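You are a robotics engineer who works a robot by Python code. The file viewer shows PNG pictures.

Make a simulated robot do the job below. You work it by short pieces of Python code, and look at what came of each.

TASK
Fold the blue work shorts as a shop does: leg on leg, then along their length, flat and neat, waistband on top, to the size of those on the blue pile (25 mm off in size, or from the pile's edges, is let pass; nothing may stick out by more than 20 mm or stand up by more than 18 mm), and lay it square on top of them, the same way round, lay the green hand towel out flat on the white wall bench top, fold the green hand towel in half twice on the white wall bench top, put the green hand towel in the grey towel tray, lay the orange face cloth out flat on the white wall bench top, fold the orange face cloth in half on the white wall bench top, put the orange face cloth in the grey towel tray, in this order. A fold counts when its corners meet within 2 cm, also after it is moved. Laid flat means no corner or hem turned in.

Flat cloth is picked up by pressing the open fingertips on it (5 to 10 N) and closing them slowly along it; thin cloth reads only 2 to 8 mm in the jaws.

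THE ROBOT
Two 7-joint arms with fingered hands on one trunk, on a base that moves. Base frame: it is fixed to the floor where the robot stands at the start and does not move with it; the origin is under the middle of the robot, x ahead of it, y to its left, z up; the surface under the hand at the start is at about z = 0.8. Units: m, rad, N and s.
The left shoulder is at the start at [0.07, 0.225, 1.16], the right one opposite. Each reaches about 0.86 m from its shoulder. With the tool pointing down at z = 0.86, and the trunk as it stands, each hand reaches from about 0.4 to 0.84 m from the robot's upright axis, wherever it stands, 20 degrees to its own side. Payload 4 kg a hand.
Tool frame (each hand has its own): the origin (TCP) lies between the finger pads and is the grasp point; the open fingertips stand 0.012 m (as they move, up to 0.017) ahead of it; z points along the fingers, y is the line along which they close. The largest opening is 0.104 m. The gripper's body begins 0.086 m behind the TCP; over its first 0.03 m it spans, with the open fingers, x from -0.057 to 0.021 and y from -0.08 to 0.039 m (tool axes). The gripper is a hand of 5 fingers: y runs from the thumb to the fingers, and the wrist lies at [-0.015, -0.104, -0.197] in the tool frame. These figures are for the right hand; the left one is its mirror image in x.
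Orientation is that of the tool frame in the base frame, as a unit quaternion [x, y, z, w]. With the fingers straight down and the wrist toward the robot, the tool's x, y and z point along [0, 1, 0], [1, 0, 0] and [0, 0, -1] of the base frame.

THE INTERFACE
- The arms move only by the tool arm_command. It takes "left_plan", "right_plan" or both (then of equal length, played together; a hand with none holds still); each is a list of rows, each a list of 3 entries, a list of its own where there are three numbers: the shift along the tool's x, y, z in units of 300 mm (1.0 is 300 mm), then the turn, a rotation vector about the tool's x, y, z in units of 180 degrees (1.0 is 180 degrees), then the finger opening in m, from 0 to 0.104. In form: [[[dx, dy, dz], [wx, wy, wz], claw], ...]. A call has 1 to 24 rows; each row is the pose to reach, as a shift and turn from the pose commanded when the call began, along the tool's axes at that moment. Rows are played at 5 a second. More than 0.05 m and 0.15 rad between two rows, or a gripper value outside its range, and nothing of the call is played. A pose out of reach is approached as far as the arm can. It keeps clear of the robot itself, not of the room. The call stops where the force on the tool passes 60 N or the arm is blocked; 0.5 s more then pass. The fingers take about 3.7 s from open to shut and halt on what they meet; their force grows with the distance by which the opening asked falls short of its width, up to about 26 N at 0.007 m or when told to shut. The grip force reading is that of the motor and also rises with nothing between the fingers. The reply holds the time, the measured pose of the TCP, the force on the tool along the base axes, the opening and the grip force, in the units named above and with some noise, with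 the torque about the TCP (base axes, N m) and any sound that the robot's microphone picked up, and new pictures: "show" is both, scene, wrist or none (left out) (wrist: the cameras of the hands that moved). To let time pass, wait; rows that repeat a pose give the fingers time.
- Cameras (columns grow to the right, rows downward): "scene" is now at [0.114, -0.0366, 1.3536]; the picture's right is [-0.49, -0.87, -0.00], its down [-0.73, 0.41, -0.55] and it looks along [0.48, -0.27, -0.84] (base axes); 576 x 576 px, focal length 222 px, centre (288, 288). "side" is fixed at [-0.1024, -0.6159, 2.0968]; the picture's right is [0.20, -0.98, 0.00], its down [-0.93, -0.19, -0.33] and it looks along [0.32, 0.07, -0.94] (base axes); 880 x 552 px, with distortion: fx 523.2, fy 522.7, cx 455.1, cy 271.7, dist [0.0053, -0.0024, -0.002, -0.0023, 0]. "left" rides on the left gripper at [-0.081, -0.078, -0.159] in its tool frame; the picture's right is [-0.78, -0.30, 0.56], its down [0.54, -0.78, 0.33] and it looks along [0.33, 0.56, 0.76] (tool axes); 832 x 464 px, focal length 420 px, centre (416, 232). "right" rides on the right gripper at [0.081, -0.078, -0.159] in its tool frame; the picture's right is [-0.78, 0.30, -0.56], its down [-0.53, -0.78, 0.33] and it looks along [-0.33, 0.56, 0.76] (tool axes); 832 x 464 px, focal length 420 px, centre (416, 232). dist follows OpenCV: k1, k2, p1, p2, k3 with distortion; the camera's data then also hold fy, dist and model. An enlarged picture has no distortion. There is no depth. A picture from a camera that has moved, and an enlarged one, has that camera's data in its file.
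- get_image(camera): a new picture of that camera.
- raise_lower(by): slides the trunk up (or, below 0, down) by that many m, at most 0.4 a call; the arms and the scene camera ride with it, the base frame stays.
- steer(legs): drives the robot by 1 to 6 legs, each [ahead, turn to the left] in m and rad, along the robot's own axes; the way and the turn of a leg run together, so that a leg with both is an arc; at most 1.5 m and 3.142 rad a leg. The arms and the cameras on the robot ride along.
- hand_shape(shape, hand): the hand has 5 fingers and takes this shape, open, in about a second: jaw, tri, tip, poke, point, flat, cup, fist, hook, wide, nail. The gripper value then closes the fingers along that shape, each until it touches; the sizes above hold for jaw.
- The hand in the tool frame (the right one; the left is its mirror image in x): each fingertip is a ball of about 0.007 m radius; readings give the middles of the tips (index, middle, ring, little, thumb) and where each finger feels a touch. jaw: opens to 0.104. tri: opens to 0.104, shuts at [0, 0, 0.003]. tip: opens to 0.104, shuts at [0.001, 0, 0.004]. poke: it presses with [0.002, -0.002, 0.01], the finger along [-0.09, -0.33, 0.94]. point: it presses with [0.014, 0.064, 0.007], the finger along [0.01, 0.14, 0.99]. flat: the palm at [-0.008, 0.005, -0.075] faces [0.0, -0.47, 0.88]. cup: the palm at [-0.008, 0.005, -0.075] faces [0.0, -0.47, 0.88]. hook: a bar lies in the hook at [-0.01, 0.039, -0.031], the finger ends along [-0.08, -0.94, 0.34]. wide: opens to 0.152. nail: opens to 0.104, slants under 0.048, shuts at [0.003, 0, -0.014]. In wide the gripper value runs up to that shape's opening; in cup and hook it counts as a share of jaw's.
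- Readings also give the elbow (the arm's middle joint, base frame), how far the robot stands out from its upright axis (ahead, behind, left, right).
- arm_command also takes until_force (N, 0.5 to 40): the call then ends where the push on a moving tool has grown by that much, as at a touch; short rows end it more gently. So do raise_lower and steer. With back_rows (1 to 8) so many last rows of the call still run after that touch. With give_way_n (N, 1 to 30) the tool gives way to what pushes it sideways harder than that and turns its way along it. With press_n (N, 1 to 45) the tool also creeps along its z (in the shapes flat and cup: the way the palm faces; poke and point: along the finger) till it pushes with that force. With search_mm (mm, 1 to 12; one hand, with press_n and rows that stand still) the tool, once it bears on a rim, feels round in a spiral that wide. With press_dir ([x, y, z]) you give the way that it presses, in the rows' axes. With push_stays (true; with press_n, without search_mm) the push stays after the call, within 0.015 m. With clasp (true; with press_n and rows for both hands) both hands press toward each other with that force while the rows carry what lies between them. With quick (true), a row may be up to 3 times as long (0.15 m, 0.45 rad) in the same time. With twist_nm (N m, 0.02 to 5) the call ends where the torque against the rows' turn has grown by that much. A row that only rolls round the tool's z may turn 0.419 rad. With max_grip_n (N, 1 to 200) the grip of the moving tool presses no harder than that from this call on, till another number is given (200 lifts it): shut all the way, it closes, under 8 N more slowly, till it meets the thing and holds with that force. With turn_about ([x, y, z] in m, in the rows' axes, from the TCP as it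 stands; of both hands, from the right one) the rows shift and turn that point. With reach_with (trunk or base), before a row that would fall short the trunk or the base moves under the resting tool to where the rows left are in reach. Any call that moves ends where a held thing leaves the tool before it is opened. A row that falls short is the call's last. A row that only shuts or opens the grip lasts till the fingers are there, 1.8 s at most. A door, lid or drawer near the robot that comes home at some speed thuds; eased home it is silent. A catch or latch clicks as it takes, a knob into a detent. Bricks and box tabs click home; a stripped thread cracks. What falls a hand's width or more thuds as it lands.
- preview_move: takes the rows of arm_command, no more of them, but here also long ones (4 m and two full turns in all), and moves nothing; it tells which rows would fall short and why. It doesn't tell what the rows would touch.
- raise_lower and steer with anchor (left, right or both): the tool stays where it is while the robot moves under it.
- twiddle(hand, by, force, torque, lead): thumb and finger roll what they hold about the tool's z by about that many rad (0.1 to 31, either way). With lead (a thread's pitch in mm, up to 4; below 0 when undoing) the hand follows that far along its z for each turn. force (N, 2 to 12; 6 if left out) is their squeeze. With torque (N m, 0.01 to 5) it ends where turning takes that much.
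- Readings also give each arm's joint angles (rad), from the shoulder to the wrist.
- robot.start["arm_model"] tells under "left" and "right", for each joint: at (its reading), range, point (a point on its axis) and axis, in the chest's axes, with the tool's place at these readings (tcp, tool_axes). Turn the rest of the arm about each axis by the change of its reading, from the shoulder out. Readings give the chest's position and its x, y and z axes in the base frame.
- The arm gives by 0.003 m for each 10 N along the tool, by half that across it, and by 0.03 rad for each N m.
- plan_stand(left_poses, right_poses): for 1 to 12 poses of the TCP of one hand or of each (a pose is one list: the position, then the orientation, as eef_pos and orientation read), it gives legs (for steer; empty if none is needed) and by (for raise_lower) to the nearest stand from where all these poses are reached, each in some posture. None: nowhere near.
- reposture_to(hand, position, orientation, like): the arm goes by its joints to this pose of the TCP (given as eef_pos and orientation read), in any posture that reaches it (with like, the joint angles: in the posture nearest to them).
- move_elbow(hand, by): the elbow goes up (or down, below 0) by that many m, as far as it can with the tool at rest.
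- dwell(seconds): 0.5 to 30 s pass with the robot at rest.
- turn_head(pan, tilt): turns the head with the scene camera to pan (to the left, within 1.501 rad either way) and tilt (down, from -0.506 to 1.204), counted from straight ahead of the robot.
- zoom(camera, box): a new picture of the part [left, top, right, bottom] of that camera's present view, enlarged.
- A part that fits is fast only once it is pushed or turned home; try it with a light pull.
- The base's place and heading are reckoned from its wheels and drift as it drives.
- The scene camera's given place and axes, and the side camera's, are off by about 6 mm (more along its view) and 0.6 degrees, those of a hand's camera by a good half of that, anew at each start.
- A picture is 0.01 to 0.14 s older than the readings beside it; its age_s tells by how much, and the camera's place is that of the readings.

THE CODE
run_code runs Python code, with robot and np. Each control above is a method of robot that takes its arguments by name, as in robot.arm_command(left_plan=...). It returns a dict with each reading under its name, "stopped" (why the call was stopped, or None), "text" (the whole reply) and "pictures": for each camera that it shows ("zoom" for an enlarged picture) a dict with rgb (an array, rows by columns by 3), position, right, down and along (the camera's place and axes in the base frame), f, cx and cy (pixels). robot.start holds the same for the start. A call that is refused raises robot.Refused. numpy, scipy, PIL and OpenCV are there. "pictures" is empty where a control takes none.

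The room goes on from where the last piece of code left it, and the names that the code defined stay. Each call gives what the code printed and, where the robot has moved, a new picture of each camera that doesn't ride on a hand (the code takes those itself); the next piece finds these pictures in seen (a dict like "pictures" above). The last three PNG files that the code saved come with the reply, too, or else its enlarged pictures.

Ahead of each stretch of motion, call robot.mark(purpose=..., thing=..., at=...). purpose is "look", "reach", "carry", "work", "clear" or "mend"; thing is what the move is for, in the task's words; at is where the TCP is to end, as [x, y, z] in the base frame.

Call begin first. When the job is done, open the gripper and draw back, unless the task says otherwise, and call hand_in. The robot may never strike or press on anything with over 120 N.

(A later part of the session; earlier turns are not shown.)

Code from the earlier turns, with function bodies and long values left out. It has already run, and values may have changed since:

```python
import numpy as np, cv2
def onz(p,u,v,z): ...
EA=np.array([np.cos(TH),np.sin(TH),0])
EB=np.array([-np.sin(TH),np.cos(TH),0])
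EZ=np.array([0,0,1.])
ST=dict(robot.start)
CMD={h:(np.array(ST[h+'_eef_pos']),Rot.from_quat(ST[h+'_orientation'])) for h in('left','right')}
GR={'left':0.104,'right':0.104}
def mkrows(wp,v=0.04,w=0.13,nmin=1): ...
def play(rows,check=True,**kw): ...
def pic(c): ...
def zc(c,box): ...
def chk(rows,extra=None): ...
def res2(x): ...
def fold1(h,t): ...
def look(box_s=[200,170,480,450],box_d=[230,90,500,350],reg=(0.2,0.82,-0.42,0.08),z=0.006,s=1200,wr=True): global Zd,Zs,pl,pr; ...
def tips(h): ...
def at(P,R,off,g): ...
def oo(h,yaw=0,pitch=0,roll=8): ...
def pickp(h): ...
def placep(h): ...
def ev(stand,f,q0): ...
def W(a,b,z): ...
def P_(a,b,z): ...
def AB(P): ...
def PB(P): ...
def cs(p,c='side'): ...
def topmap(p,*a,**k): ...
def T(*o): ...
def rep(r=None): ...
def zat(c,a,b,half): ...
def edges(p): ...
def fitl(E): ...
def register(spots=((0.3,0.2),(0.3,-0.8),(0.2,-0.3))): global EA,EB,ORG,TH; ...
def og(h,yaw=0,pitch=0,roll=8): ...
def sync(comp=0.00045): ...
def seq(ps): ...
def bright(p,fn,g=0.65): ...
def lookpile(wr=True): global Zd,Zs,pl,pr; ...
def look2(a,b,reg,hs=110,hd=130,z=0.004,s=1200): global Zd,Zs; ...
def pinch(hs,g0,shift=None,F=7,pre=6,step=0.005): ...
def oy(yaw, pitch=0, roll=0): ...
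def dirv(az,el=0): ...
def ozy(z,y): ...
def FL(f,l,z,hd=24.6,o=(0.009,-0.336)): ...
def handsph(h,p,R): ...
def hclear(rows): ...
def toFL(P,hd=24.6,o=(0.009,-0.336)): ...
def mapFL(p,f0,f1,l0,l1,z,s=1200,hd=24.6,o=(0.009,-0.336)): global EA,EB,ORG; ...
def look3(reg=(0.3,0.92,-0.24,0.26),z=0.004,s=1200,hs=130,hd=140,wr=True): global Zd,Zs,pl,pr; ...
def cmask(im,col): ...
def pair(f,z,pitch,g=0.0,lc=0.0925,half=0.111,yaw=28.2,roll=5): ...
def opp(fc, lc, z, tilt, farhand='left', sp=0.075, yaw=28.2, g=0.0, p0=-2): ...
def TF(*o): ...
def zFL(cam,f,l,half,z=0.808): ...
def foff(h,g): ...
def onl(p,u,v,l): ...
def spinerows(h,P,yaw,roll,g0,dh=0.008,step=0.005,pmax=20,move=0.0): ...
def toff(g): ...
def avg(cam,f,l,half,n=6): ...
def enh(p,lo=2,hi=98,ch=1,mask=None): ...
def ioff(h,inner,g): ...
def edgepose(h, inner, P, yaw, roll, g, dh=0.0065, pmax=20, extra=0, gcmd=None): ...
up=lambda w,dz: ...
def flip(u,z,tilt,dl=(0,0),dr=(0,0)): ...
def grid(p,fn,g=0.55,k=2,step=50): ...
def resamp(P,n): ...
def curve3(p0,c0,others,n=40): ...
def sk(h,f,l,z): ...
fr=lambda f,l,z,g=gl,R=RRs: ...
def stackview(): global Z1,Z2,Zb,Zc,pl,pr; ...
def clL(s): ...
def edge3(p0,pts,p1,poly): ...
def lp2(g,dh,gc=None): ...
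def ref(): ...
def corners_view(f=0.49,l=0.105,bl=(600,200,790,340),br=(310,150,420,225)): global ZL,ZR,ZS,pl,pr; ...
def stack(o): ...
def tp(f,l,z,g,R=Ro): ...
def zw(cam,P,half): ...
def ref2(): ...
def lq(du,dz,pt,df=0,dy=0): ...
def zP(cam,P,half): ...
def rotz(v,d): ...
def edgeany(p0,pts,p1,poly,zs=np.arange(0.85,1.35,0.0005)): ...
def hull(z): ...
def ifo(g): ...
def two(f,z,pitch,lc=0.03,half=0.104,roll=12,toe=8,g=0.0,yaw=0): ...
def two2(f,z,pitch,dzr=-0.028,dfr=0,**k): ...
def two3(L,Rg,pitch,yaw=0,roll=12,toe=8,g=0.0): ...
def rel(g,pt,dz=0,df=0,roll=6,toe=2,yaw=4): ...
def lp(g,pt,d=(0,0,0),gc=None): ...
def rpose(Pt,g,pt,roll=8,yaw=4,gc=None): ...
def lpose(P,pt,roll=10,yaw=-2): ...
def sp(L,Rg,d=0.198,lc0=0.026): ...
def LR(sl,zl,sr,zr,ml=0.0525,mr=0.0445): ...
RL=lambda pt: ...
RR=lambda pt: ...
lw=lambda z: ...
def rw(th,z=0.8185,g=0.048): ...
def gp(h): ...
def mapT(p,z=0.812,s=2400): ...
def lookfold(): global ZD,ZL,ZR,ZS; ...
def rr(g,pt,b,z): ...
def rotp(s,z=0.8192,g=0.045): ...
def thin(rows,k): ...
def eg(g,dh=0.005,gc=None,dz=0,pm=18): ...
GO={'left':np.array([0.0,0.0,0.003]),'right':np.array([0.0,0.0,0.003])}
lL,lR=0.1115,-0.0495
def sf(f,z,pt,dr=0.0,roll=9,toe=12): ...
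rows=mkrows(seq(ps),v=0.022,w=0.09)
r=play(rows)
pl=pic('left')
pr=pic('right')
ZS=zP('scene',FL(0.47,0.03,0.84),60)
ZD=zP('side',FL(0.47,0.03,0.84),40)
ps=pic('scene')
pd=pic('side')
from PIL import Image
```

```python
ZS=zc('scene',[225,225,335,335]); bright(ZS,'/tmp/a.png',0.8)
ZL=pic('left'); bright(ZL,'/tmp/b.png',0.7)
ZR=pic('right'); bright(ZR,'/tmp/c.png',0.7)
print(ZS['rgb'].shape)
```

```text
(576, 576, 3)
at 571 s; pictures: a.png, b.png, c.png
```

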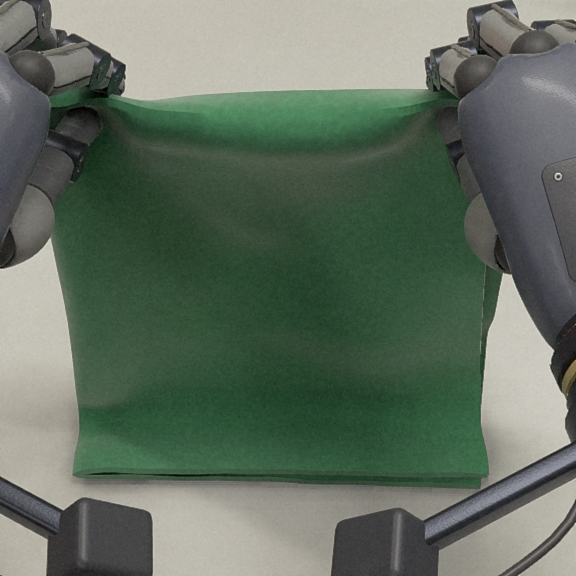

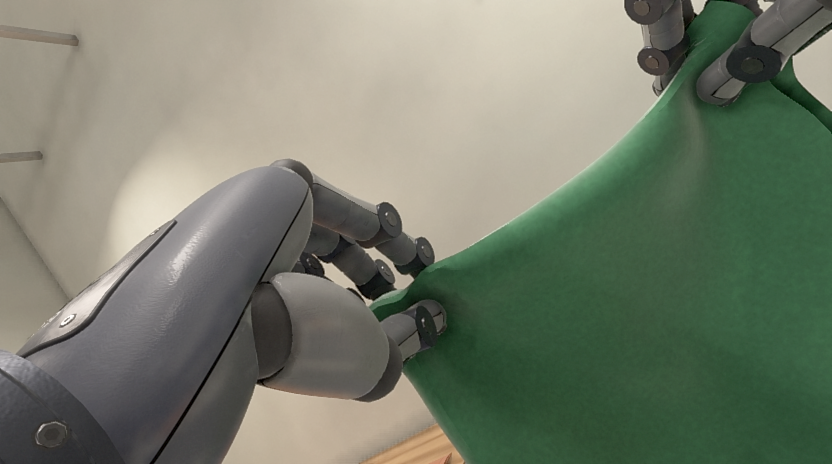

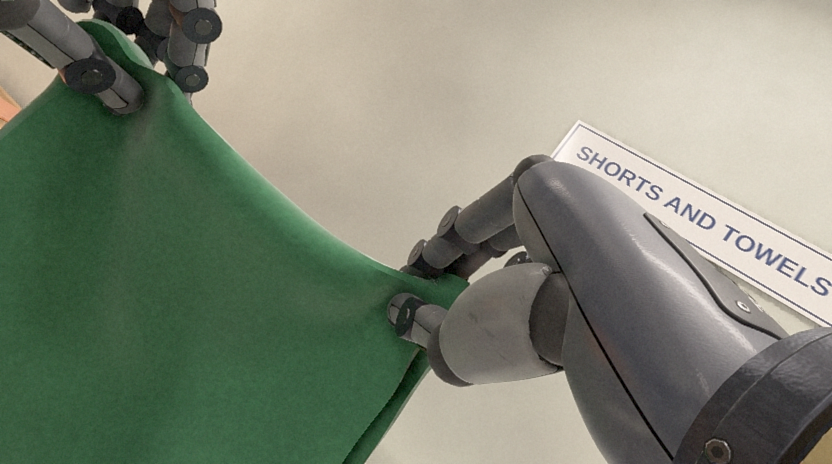

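```python
ZD=zc('side',[270,160,420,254]); bright(ZD,'/tmp/a.png',0.7)
for nm,uv,z in [('A left',(74,475),0.807),('A right outer',(480,488),0.804),('A right inner',(488,476),0.811)]:
    print(nm,toFL(onz(ZS,*uv,z)).round(4))
print(ZS['position'],toFL(ZS['position']))
print(rep())
```

```text
A left [0.4596 0.1462 0.807 ]
A right outer [ 0.4538 -0.0768  0.804 ]
A right inner [ 0.4572 -0.0807  0.811 ]
[ 0.02338956 -0.31143144  1.36050974] [0.13034483 0.00351735 1.36050974]
left [ 0.4185 -0.0255  1.0351] F [-1.3  1.4  1. ] open 0.0046 gf 26.2 q [ 1.2   0.96 -1.67  2.48 -0.57 -1.3   1.58]
right [ 0.4825 -0.1737  1.036 ] F [-0.9 -0.4  0.1] open 0.0004 gf 26.0 q [ 0.65  0.63 -1.12  2.42 -0.58 -1.23  1.09]
t 570.1 stopped None chest [ 0.01  -0.335  1.162] hd 24.6
None
at 571 s; pictures: a.png
```

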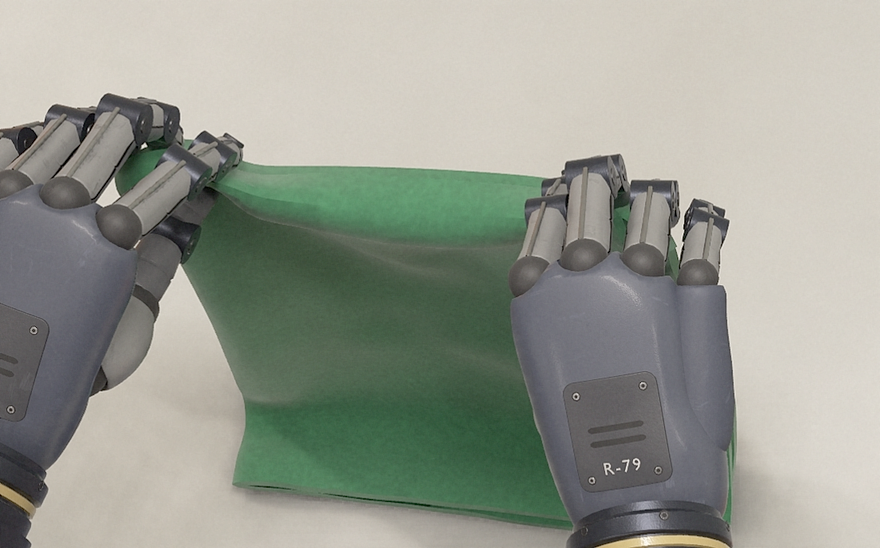

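```python
FA=0.457
lL,lR=0.1135,-0.0475
W=[sf(FA+0.105,0.988,57),sf(FA+0.148,0.942,50),sf(FA+0.150,0.916,45),sf(FA+0.125,0.900,42),sf(FA+0.09,0.885,40)]
rows=mkrows(seq(W),v=0.018,w=0.08)
print(len(rows['left']),hclear(rows).min()); print(chk(thin(rows,2)))
robot.mark(purpose='work',thing='green hand towel',at=W[-1]['right'][0].tolist())
r=play(rows); rep(r)
ZS=zc('scene',[225,225,335,335]); bright(ZS,'/tmp/a.png',0.8)
ZL=pic('left'); bright(ZL,'/tmp/b.png',0.7)
ZR=pic('right'); bright(ZR,'/tmp/c.png',0.7)
```

```text
13 0.032
every row is in reach
left [ 0.4556 -0.0069  0.8851] F [-0.2  1.1  1.3] open 0.0042 gf 25.5 q [ 1.11  0.88 -1.73  2.15 -0.4  -1.08  1.71]
right [ 0.5192 -0.1551  0.8863] F [-1.   0.   0.4] open 0.0 gf 25.3 q [ 0.61  0.62 -1.16  2.11 -0.39 -1.08  1.23]
t 574.1 stopped None chest [ 0.01  -0.335  1.162] hd 24.6
at 574 s; pictures: scene, side, a.png, b.png, c.png
```

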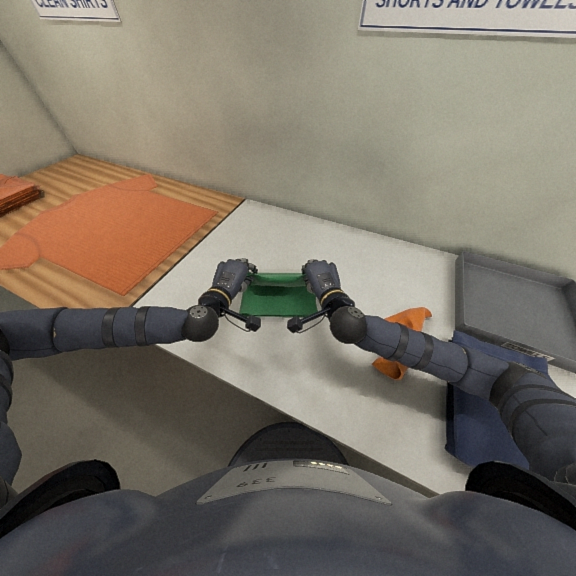

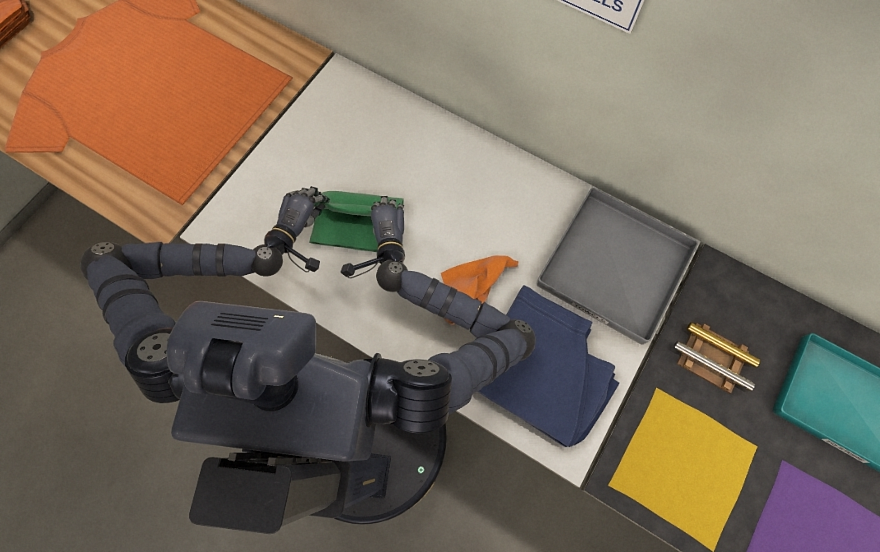

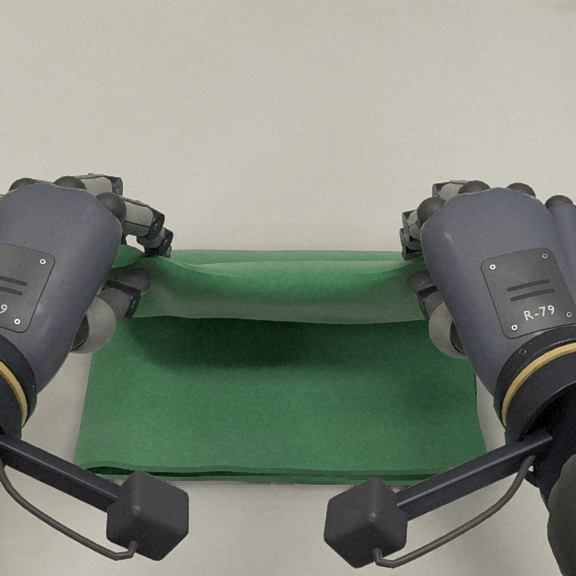

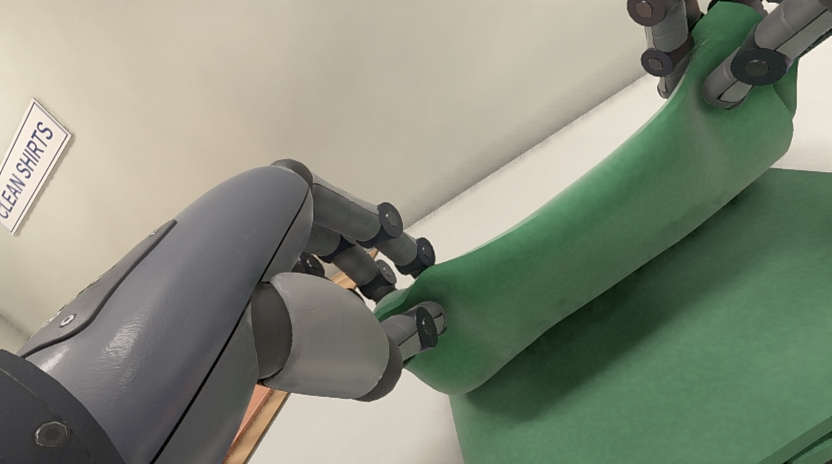

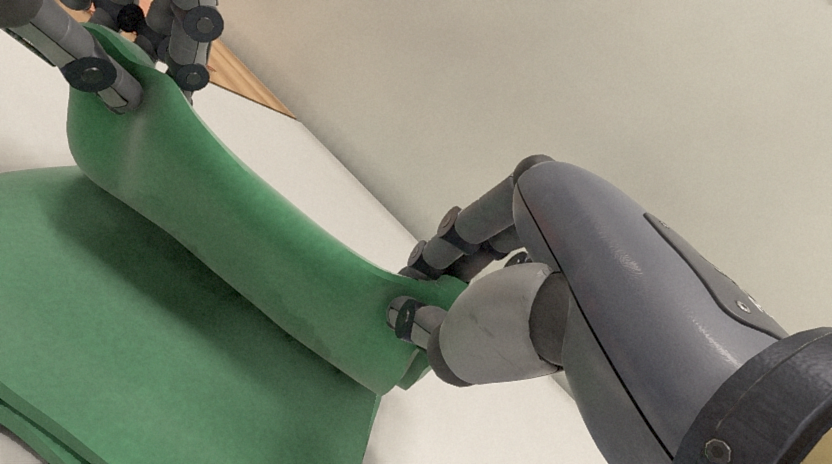

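```python
ZD=zc('side',[280,170,420,258]); bright(ZD,'/tmp/a.png',0.7)
for nm,uv,z in [('A left',(75,472),0.807),('spine mid',(288,251),0.828),('spine mid',(288,251),0.82)]:
    print(nm,toFL(onz(ZS,*uv,z)).round(4))
```

```text
Traceback (most recent call last):
  File "code249", line 3, in <module>
    print(nm,toFL(onz(ZS,*uv,z)).round(4))
             ~~~~^^^^^^^^^^^^^^^
  File "code85", line 3, in toFL
    d=np.asarray(P)-P_(o[0],o[1],0); return np.array([d@dirv(hd),d@dirv(hd+90),d[2]])
                    ~~^^^^^^^^^^^^^
  File "code34", line 6, in P_
    def P_(a,b,z): return ORG+W(a,b,z)       # point in told frame
                              ~^^^^^^^
TypeError: 'list' object is not callable
at 574 s; pictures: a.png
```

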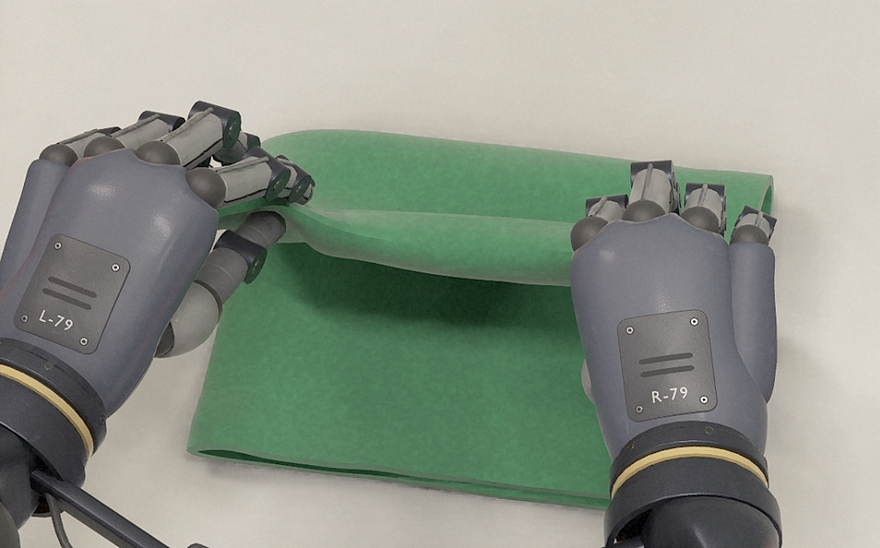

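```python
import linecache
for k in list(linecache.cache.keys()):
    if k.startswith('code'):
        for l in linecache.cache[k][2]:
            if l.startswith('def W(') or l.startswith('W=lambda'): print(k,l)
def W(a,b,z): return EA*a+EB*b+EZ*z
print(toFL(gp('left')),toFL(gp('right')))
for nm,uv,z in [('A left',(75,472),0.807),('spine mid',(288,251),0.828),('spine mid',(288,251),0.82)]:
    print(nm,toFL(onz(ZS,*uv,z)).round(4))
for nm,uv,z in [('A left',(188,451),0.807),('spine L',(320,130),0.82),('spine R',(770,173),0.82),('spine mid',(560,147),0.82)]:
    print(nm,toFL(onz(ZD,*uv,z)).round(4))
```

```text
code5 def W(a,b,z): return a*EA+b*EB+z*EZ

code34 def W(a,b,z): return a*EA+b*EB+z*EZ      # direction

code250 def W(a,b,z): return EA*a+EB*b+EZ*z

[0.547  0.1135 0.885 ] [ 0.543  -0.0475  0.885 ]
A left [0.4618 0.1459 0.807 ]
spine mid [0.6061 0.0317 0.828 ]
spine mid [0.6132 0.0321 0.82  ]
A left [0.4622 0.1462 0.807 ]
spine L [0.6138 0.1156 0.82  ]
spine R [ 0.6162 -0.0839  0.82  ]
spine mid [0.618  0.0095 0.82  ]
at 574 s; pictures: none, as the robot has not moved
```

```python
FA=0.459
WP=[sf(FA+0.062,0.866,39),sf(FA+0.042,0.848,38)]
rows=mkrows(seq(WP),v=0.012,w=0.08)
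print(len(rows['left']),hclear(rows).min()); print(chk(rows))
robot.mark(purpose='work',thing='green hand towel',at=WP[-1]['right'][0].tolist())
r=play(rows); rep(r)
ZS=zc('scene',[225,235,335,345]); bright(ZS,'/tmp/a.png',0.8)
ZD=zc('side',[280,180,420,268]); bright(ZD,'/tmp/b.png',0.7)
ZL=pic('left'); ZR=pic('right')
Image.fromarray(np.clip((np.vstack([ZL['rgb'],ZR['rgb']])/255.)**0.7*255,0,255).astype(np.uint8)).save('/tmp/c.png')
```

```text
5 0.032
every row is in reach
left [ 0.4134 -0.027   0.8479] F [ 1.1 -0.2  1.7] open 0.003 gf 26.1 q [ 1.    0.89 -1.78  2.21 -0.52 -1.14  1.75]
right [ 0.4777 -0.1735  0.85  ] F [-1.6  1.5  0.5] open 0.0 gf 25.4 q [ 0.48  0.64 -1.2   2.16 -0.51 -1.1   1.27]
t 575.8 stopped None chest [ 0.009 -0.336  1.162] hd 24.6
at 576 s; pictures: scene, side, a.png, b.png, c.png
```

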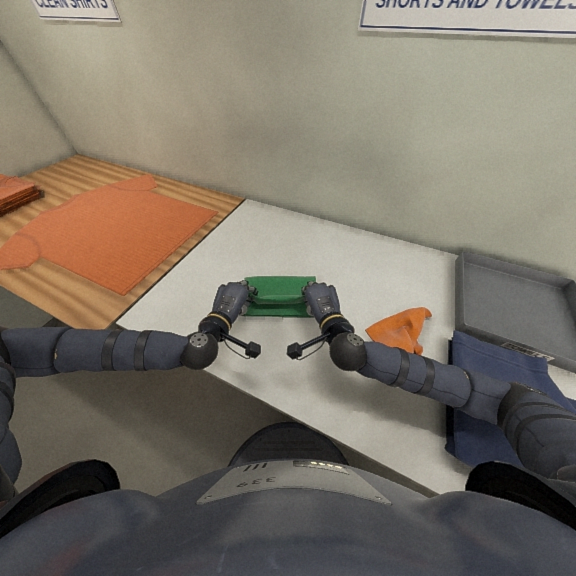

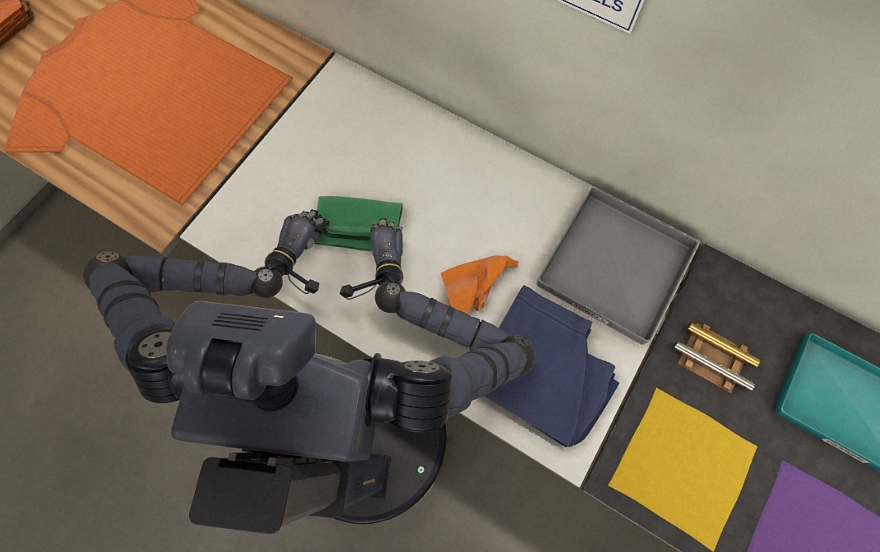

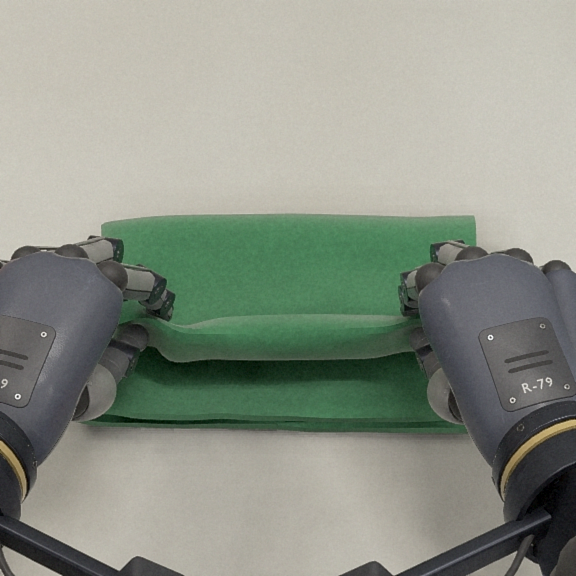

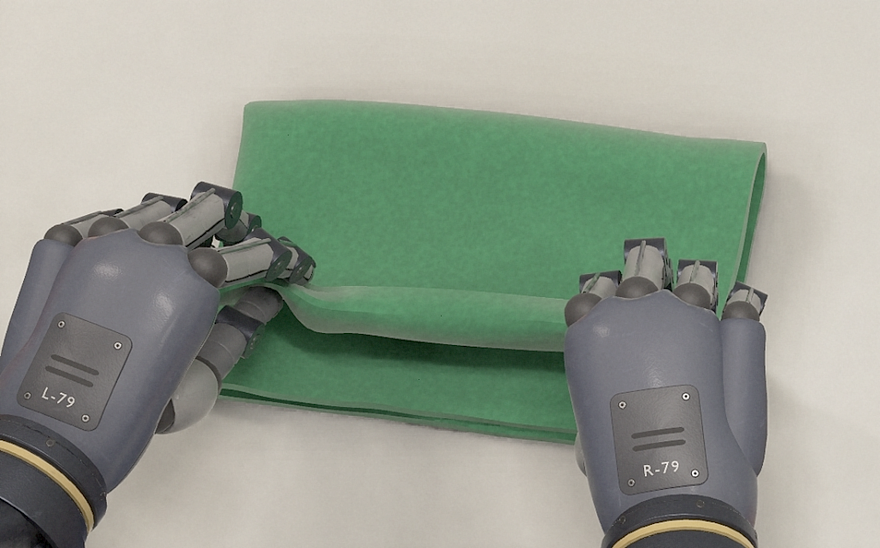

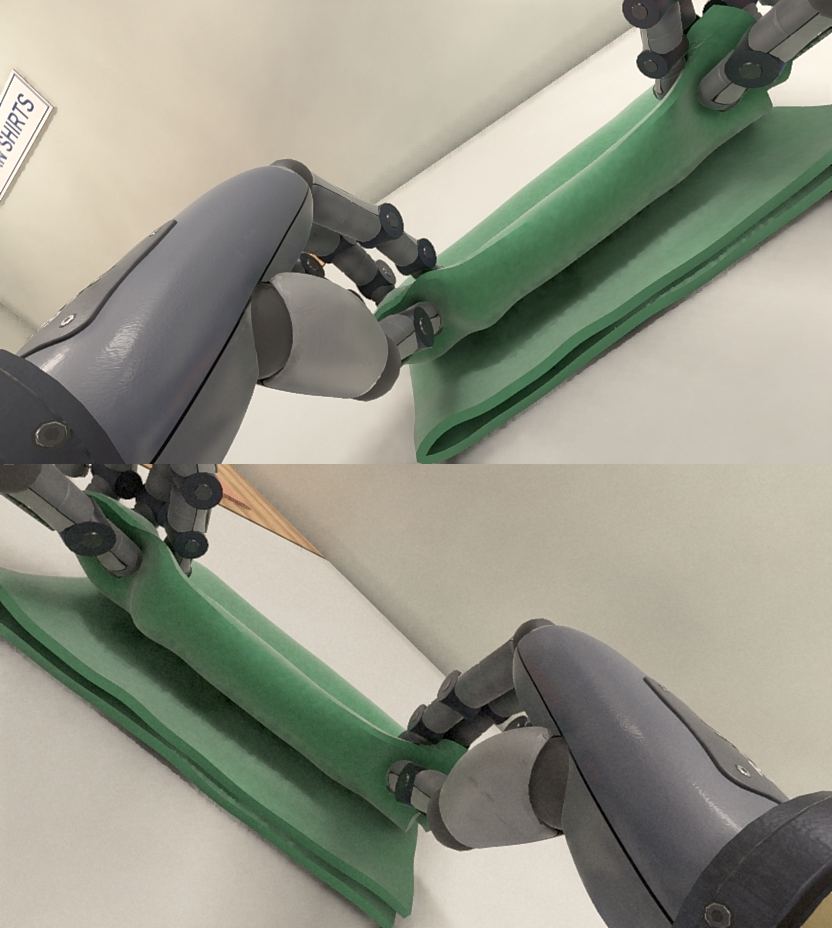

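```python
for nm,uv,z in [('roll near',(288,360),0.835),('roll far edge',(288,315),0.85),('spine mid',(288,214),0.824),('spine L',(103,222),0.82),('spine R',(475,216),0.82),('A mid',(288,431),0.803)]:
    print(nm,toFL(onz(ZS,*uv,z)).round(4))
for nm,uv,z in [('roll near',(440,342),0.835),('roll far',(440,289),0.85),('spine L',(245,102),0.82),('spine R',(765,144),0.82),('spine mid',(500,109),0.824)]:
    print('side',nm,toFL(onz(ZD,*uv,z)).round(4))
print(tips('left')); print(tips('right'))
print([l for l in ST['text'].split('\n') if 'touch' in l])
a=zw('left',gp('right'),110); bright(a,'/tmp/a.png',0.6)
b=zw('right',gp('left'),110); bright(b,'/tmp/b.png',0.6)
```

```text
roll near [0.4827 0.0283 0.835 ]
roll far edge [0.502  0.0284 0.85  ]
spine mid [0.5972 0.0316 0.824 ]
spine L [0.5939 0.1449 0.82  ]
spine R [ 0.5993 -0.0831  0.82  ]
A mid [0.4572 0.0286 0.803 ]
side roll near [0.4851 0.0356 0.835 ]
side roll far [0.5029 0.0361 0.85  ]
side spine L [0.5936 0.145  0.82  ]
side spine R [ 0.6001 -0.0841  0.82  ]
side spine mid [0.6013 0.0326 0.824 ]
[[ 0.39345399 -0.19658464  0.85208087]
 [ 0.39513128 -0.17151801  0.85051218]
 [ 0.39192014 -0.15423339  0.84875994]
 [ 0.38807676 -0.13914937  0.86017006]
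 [ 0.3799369  -0.18374249  0.84461446]]
[[ 0.4027522  -0.33246023  0.85421477]
 [ 0.4040192  -0.34762136  0.85073987]
 [ 0.39780703 -0.36689549  0.85109579]
 [ 0.39824859 -0.38282042  0.86212039]
 [ 0.38567055 -0.33920105  0.8473098 ]]
[]
at 576 s; pictures: a.png, b.png
```

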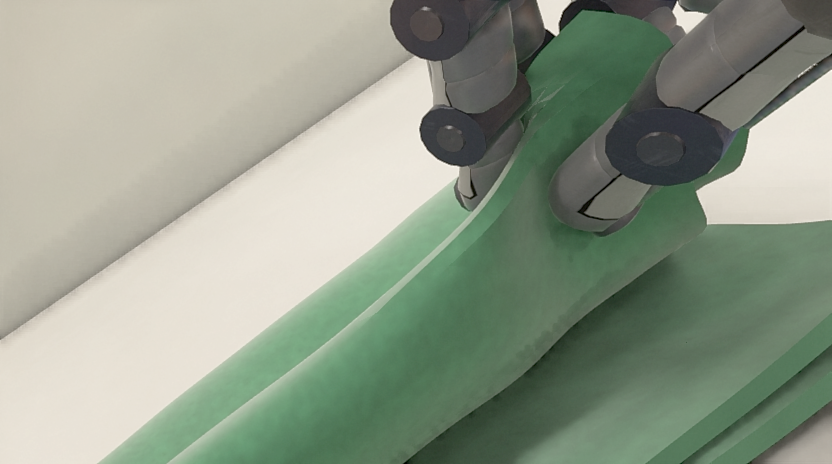

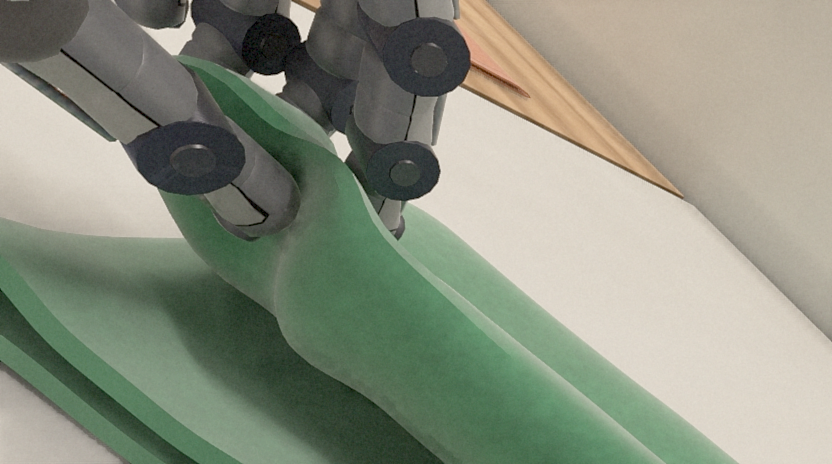

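```python
a=zc('right',[300,296,601,464]); bright(a,'/tmp/a.png',0.55); ZRa=a
b=zc('left',[620,0,832,118]); bright(b,'/tmp/b.png',0.55); ZLb=b
c=zc('side',[365,195,425,233]); bright(c,'/tmp/c.png',0.6); ZDc=c
```

```text
at 576 s; pictures: a.png, b.png, c.png
```

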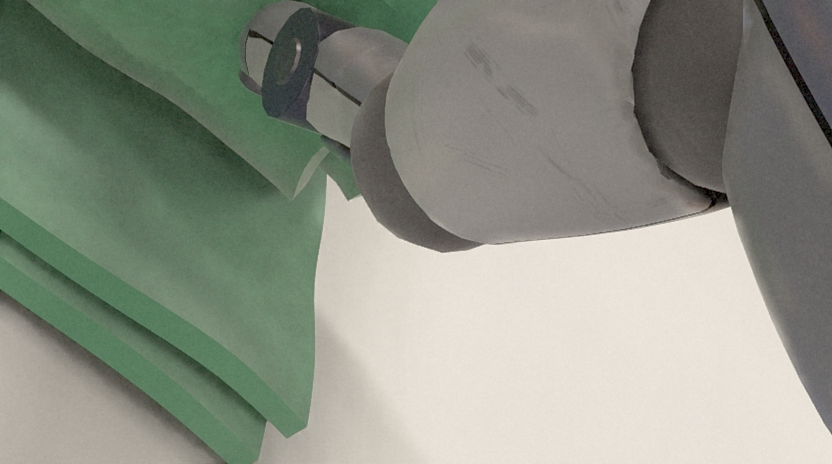

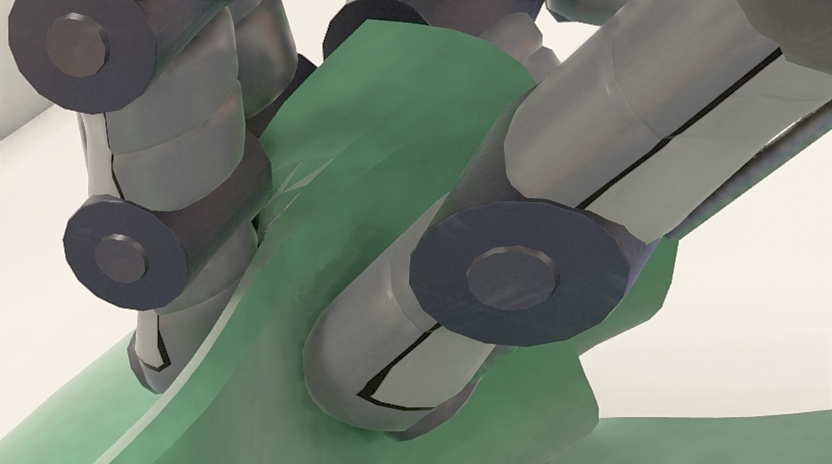

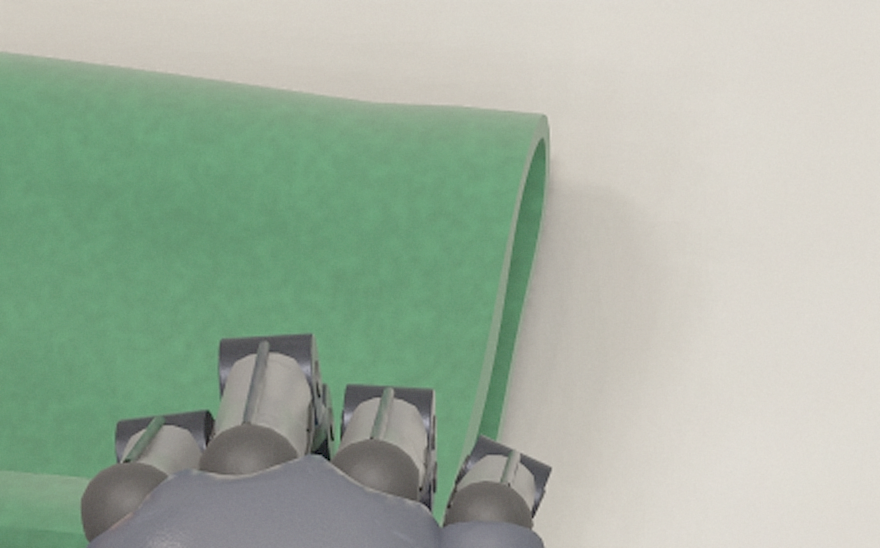

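```python
for (f,z,pt) in [(0.52,1.07,65),(0.54,1.075,70),(0.56,1.075,80),(0.54,1.075,80)]:
    WP=[sf(0.515,0.92,45),sf(f,1.0,pt-12),sf(f,z,pt)]
    rows=mkrows(seq(WP),v=0.03,w=0.12)
    print(f,z,pt,len(rows['left']),hclear(rows).min()); print(chk(rows))
```

```text
0.52 1.07 65 8 0.032
every row is in reach
0.54 1.075 70 8 0.032
every row is in reach
0.56 1.075 80 9 0.032
every row is in reach
0.54 1.075 80 9 0.032
every row is in reach
at 576 s; pictures: scene, side
```

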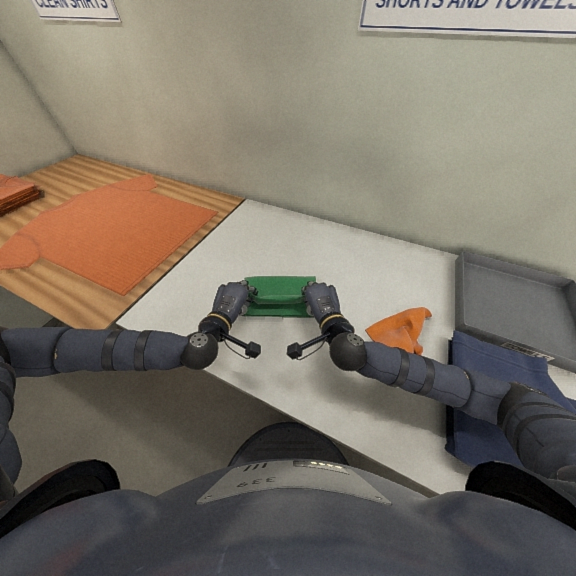

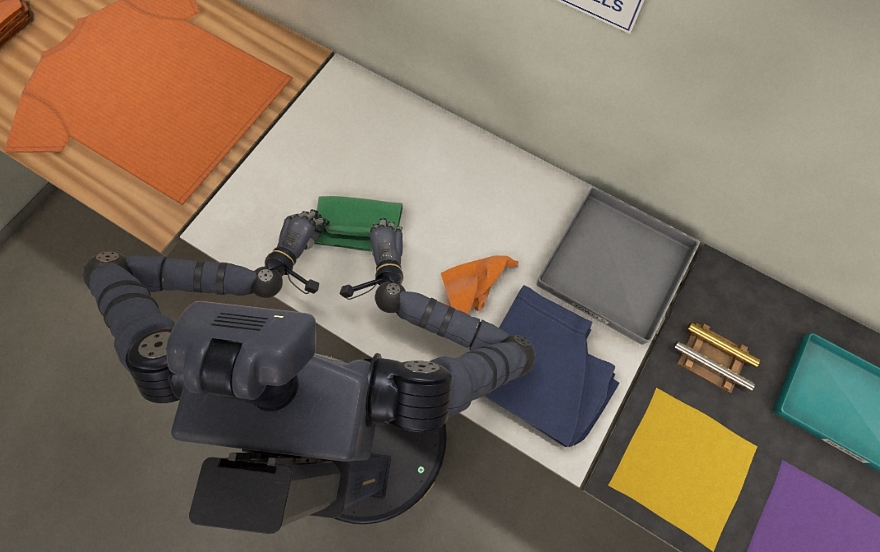

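```python
WP=[sf(0.52,0.92,45),sf(0.525,1.0,58),sf(0.52,1.068,72)]
rows=mkrows(seq(WP),v=0.02,w=0.1)
print(len(rows['left']),hclear(rows).min()); print(chk(rows))
robot.mark(purpose='mend',thing='green hand towel',at=WP[-1]['right'][0].tolist())
r=play(rows); rep(r)
ZS=zc('scene',[225,215,335,325]); bright(ZS,'/tmp/a.png',0.7)
ZD=zc('side',[280,165,420,253]); bright(ZD,'/tmp/b.png',0.7)
ZL=pic('left'); ZR=pic('right')
Image.fromarray(np.clip((np.vstack([ZL['rgb'],ZR['rgb']])/255.)**0.7*255,0,255).astype(np.uint8)).save('/tmp/c.png')
```

```text
12 0.032
every row is in reach
left [ 0.4323 -0.0177  1.0663] F [-0.8  1.3  0.8] open 0.0027 gf 25.6 q [ 1.18  0.96 -1.68  2.4  -0.82 -1.28  1.64]
right [ 0.4943 -0.166   1.0677] F [-1.   1.3 -2.3] open 0.0 gf 25.8 q [ 0.65  0.63 -1.13  2.35 -0.82 -1.11  1.17]
t 578.8 stopped None chest [ 0.01  -0.336  1.163] hd 24.6
at 580 s; pictures: scene, side, a.png, b.png, c.png
```

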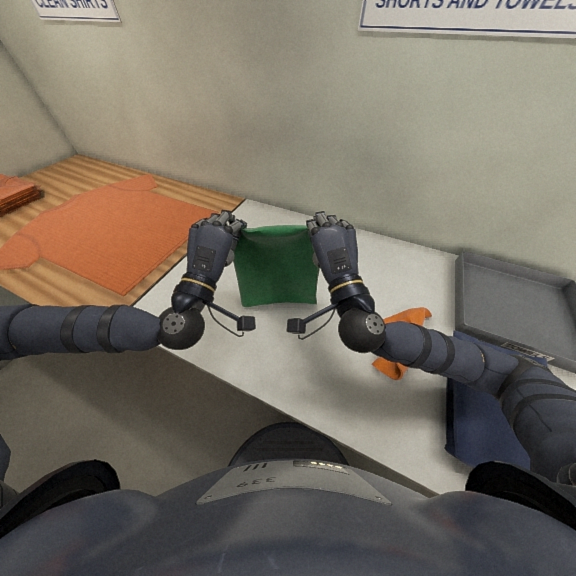

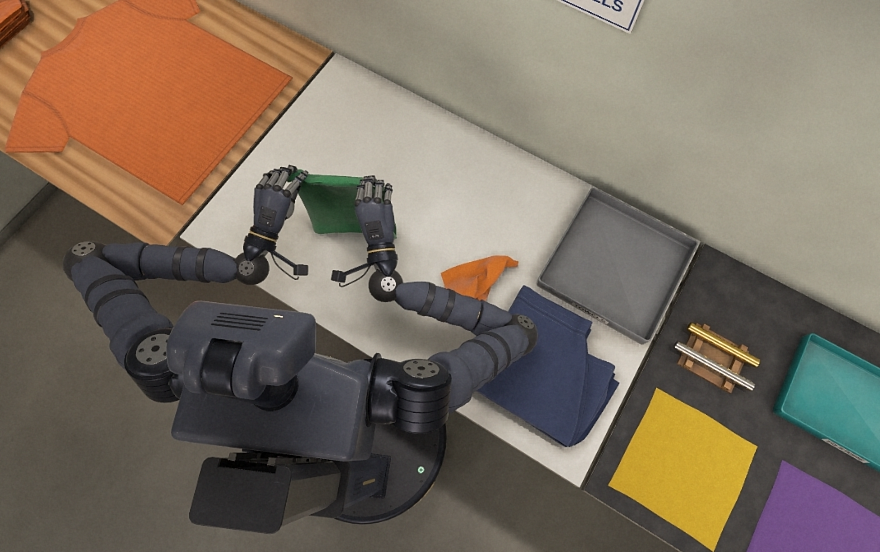

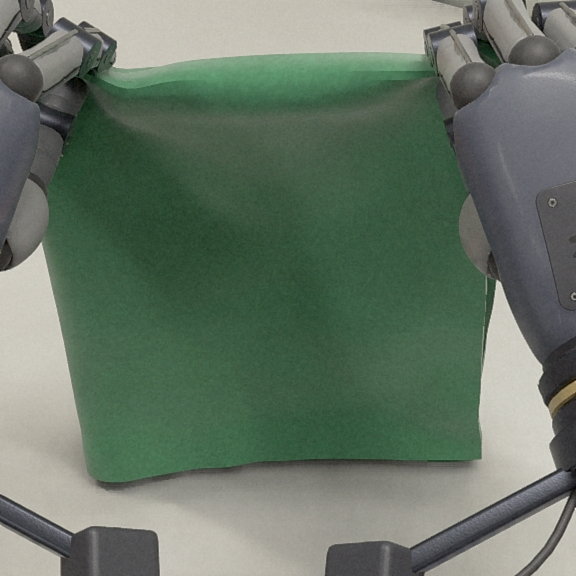

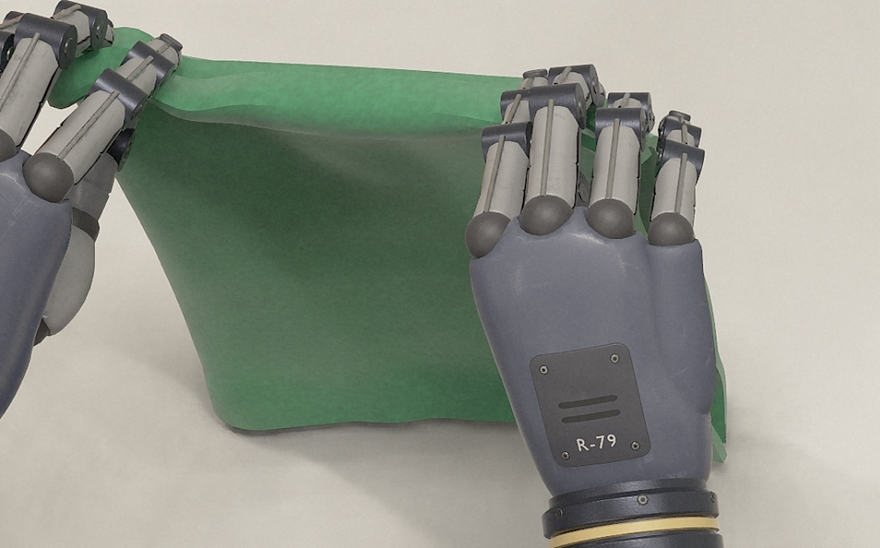

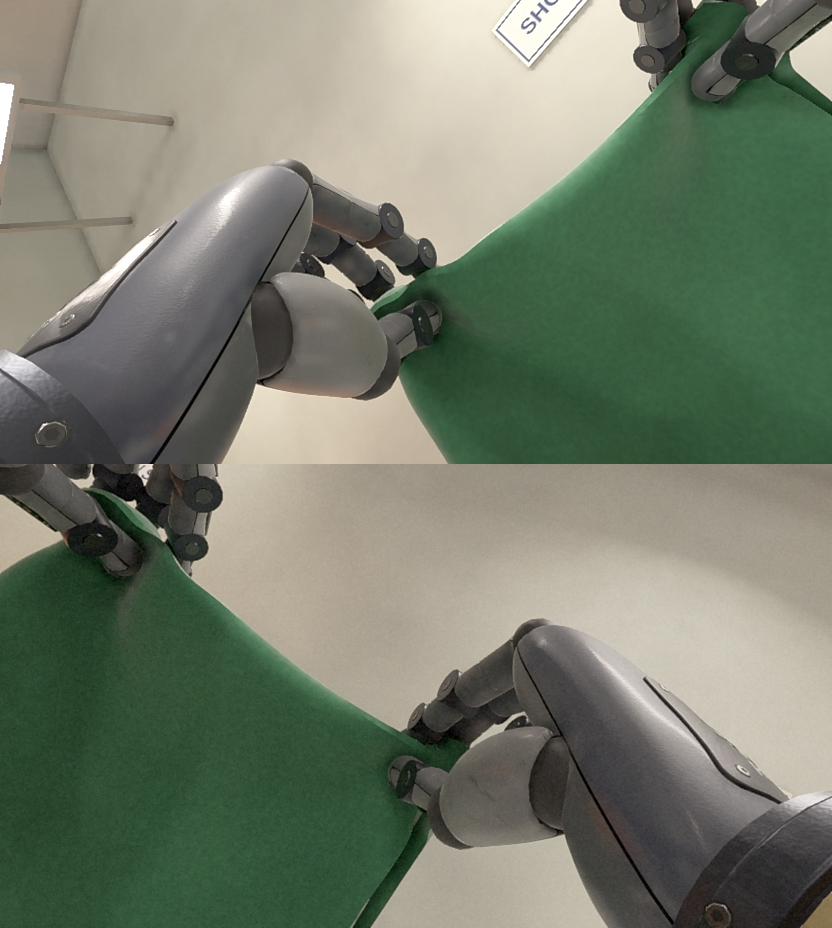

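```python
for nm,uv,z in [('A left',(100,484),0.803),('A right',(481,459),0.803)]:
    print(nm,toFL(onz(ZS,*uv,z)).round(4))
WP=[sf(0.55,1.056,72),sf(0.585,1.025,70),sf(0.61,0.998,66)]
rows=mkrows(seq(WP),v=0.014,w=0.1)
print(len(rows['left']),hclear(rows).min()); print(chk(rows))
robot.mark(purpose='work',thing='green hand towel',at=WP[-1]['right'][0].tolist())
r=play(rows); rep(r)
ZS=zc('scene',[228,215,333,320]); bright(ZS,'/tmp/a.png',0.7)
ZS2=zc('scene',[280,275,330,325]); bright(ZS2,'/tmp/b.png',0.7)
ZD=zc('side',[280,165,420,253]); bright(ZD,'/tmp/c.png',0.7)
```

```text
A left [0.4911 0.1365 0.803 ]
A right [ 0.5088 -0.0816  0.803 ]
9 0.032
every row is in reach
left [0.5139 0.0195 0.9958] F [-2.1  0.9  2.6] open 0.0019 gf 26.0 q [ 1.16  0.85 -1.67  2.04 -0.78 -1.08  1.81]
right [ 0.5771 -0.1285  0.9976] F [-4.6  1.1  0. ] open 0.0 gf 26.6 q [ 0.7   0.59 -1.12  2.01 -0.79 -0.91  1.36]
t 582.2 stopped None chest [ 0.01  -0.336  1.162] hd 24.6
at 583 s; pictures: scene, side, a.png, b.png, c.png
```

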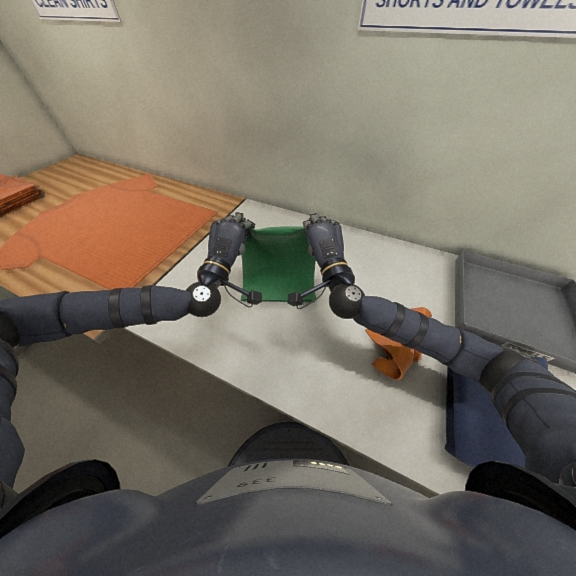

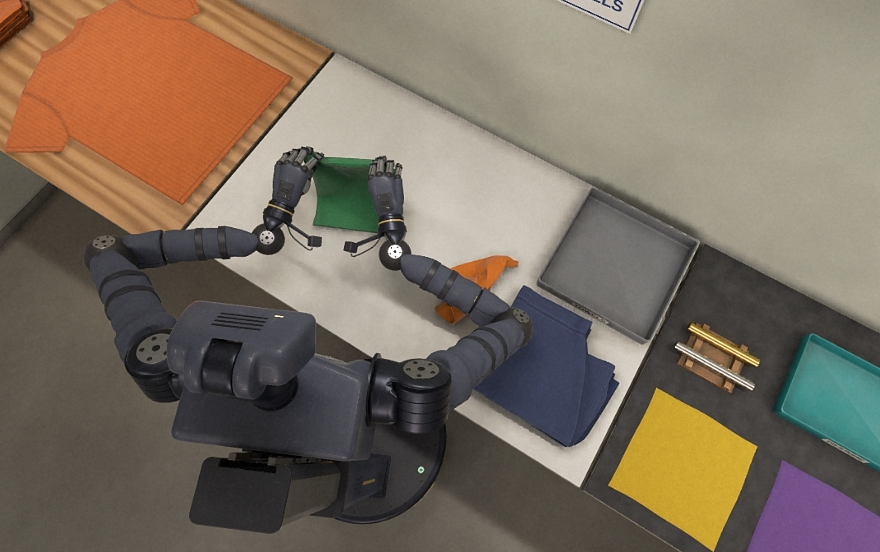

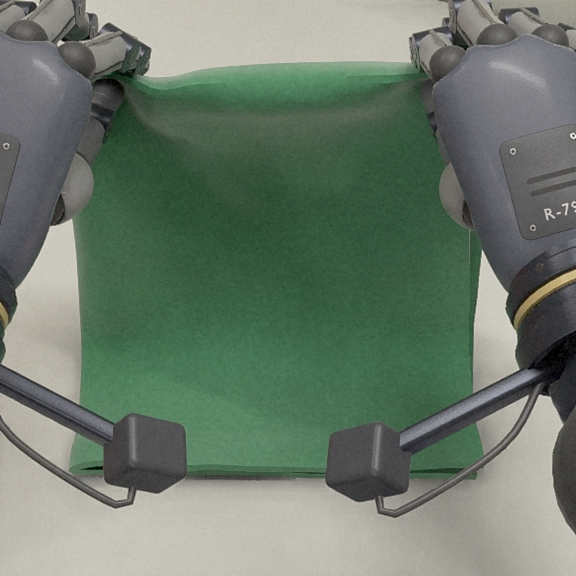

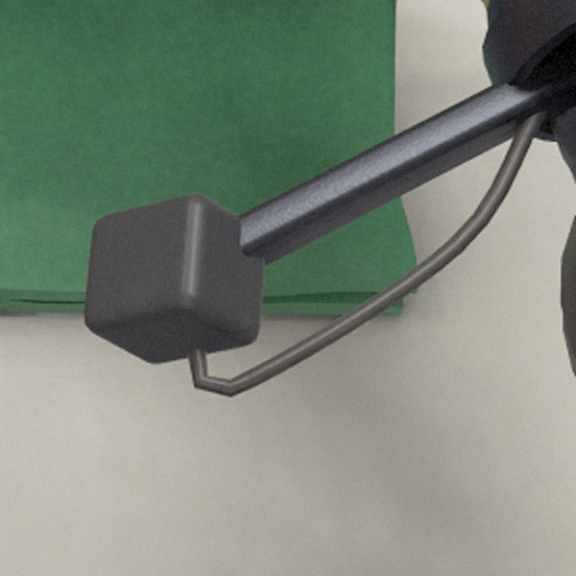

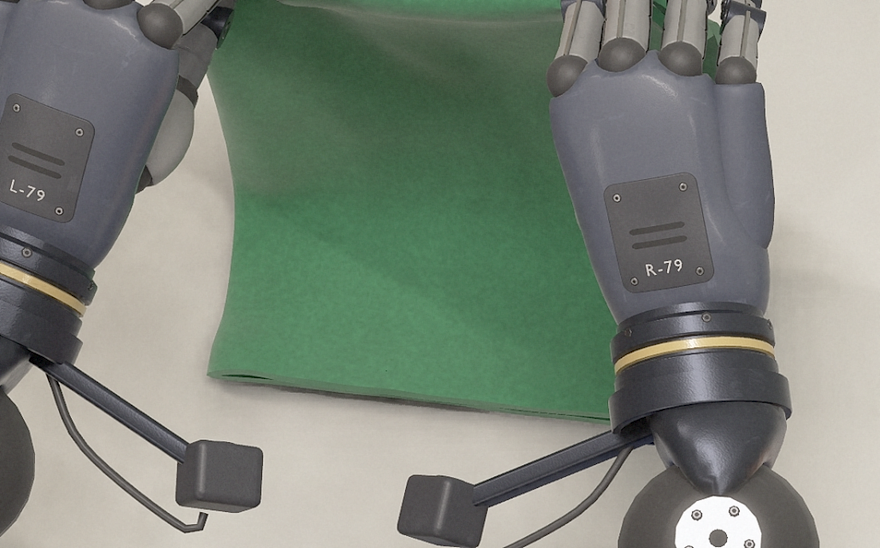

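```python
A_=[sf(0.565,1.05,45),sf(0.525,1.094,25),sf(0.47,1.102,10),sf(0.415,1.098,2)]
B_=[sf(0.415,1.092,2),sf(0.45,1.076,4),sf(0.50,1.046,8),sf(0.56,0.99,8)]
C_=[sf(0.62,0.925,4),sf(0.672,0.862,-4),sf(0.70,0.828,-12)]
rows=mkrows(seq(A_+B_+C_),v=0.045,w=0.14)
print(len(rows['left']),hclear(rows).min()); print(chk(rows))
print(toFL(onz(ZS,72,469,0.807)),toFL(onz(ZS,476,478,0.802)))
```

```text
18 0.032
every row is in reach
[0.51283995 0.14749412 0.807     ] [ 0.51081918 -0.07566266  0.802     ]
at 583 s; pictures: scene, side
```

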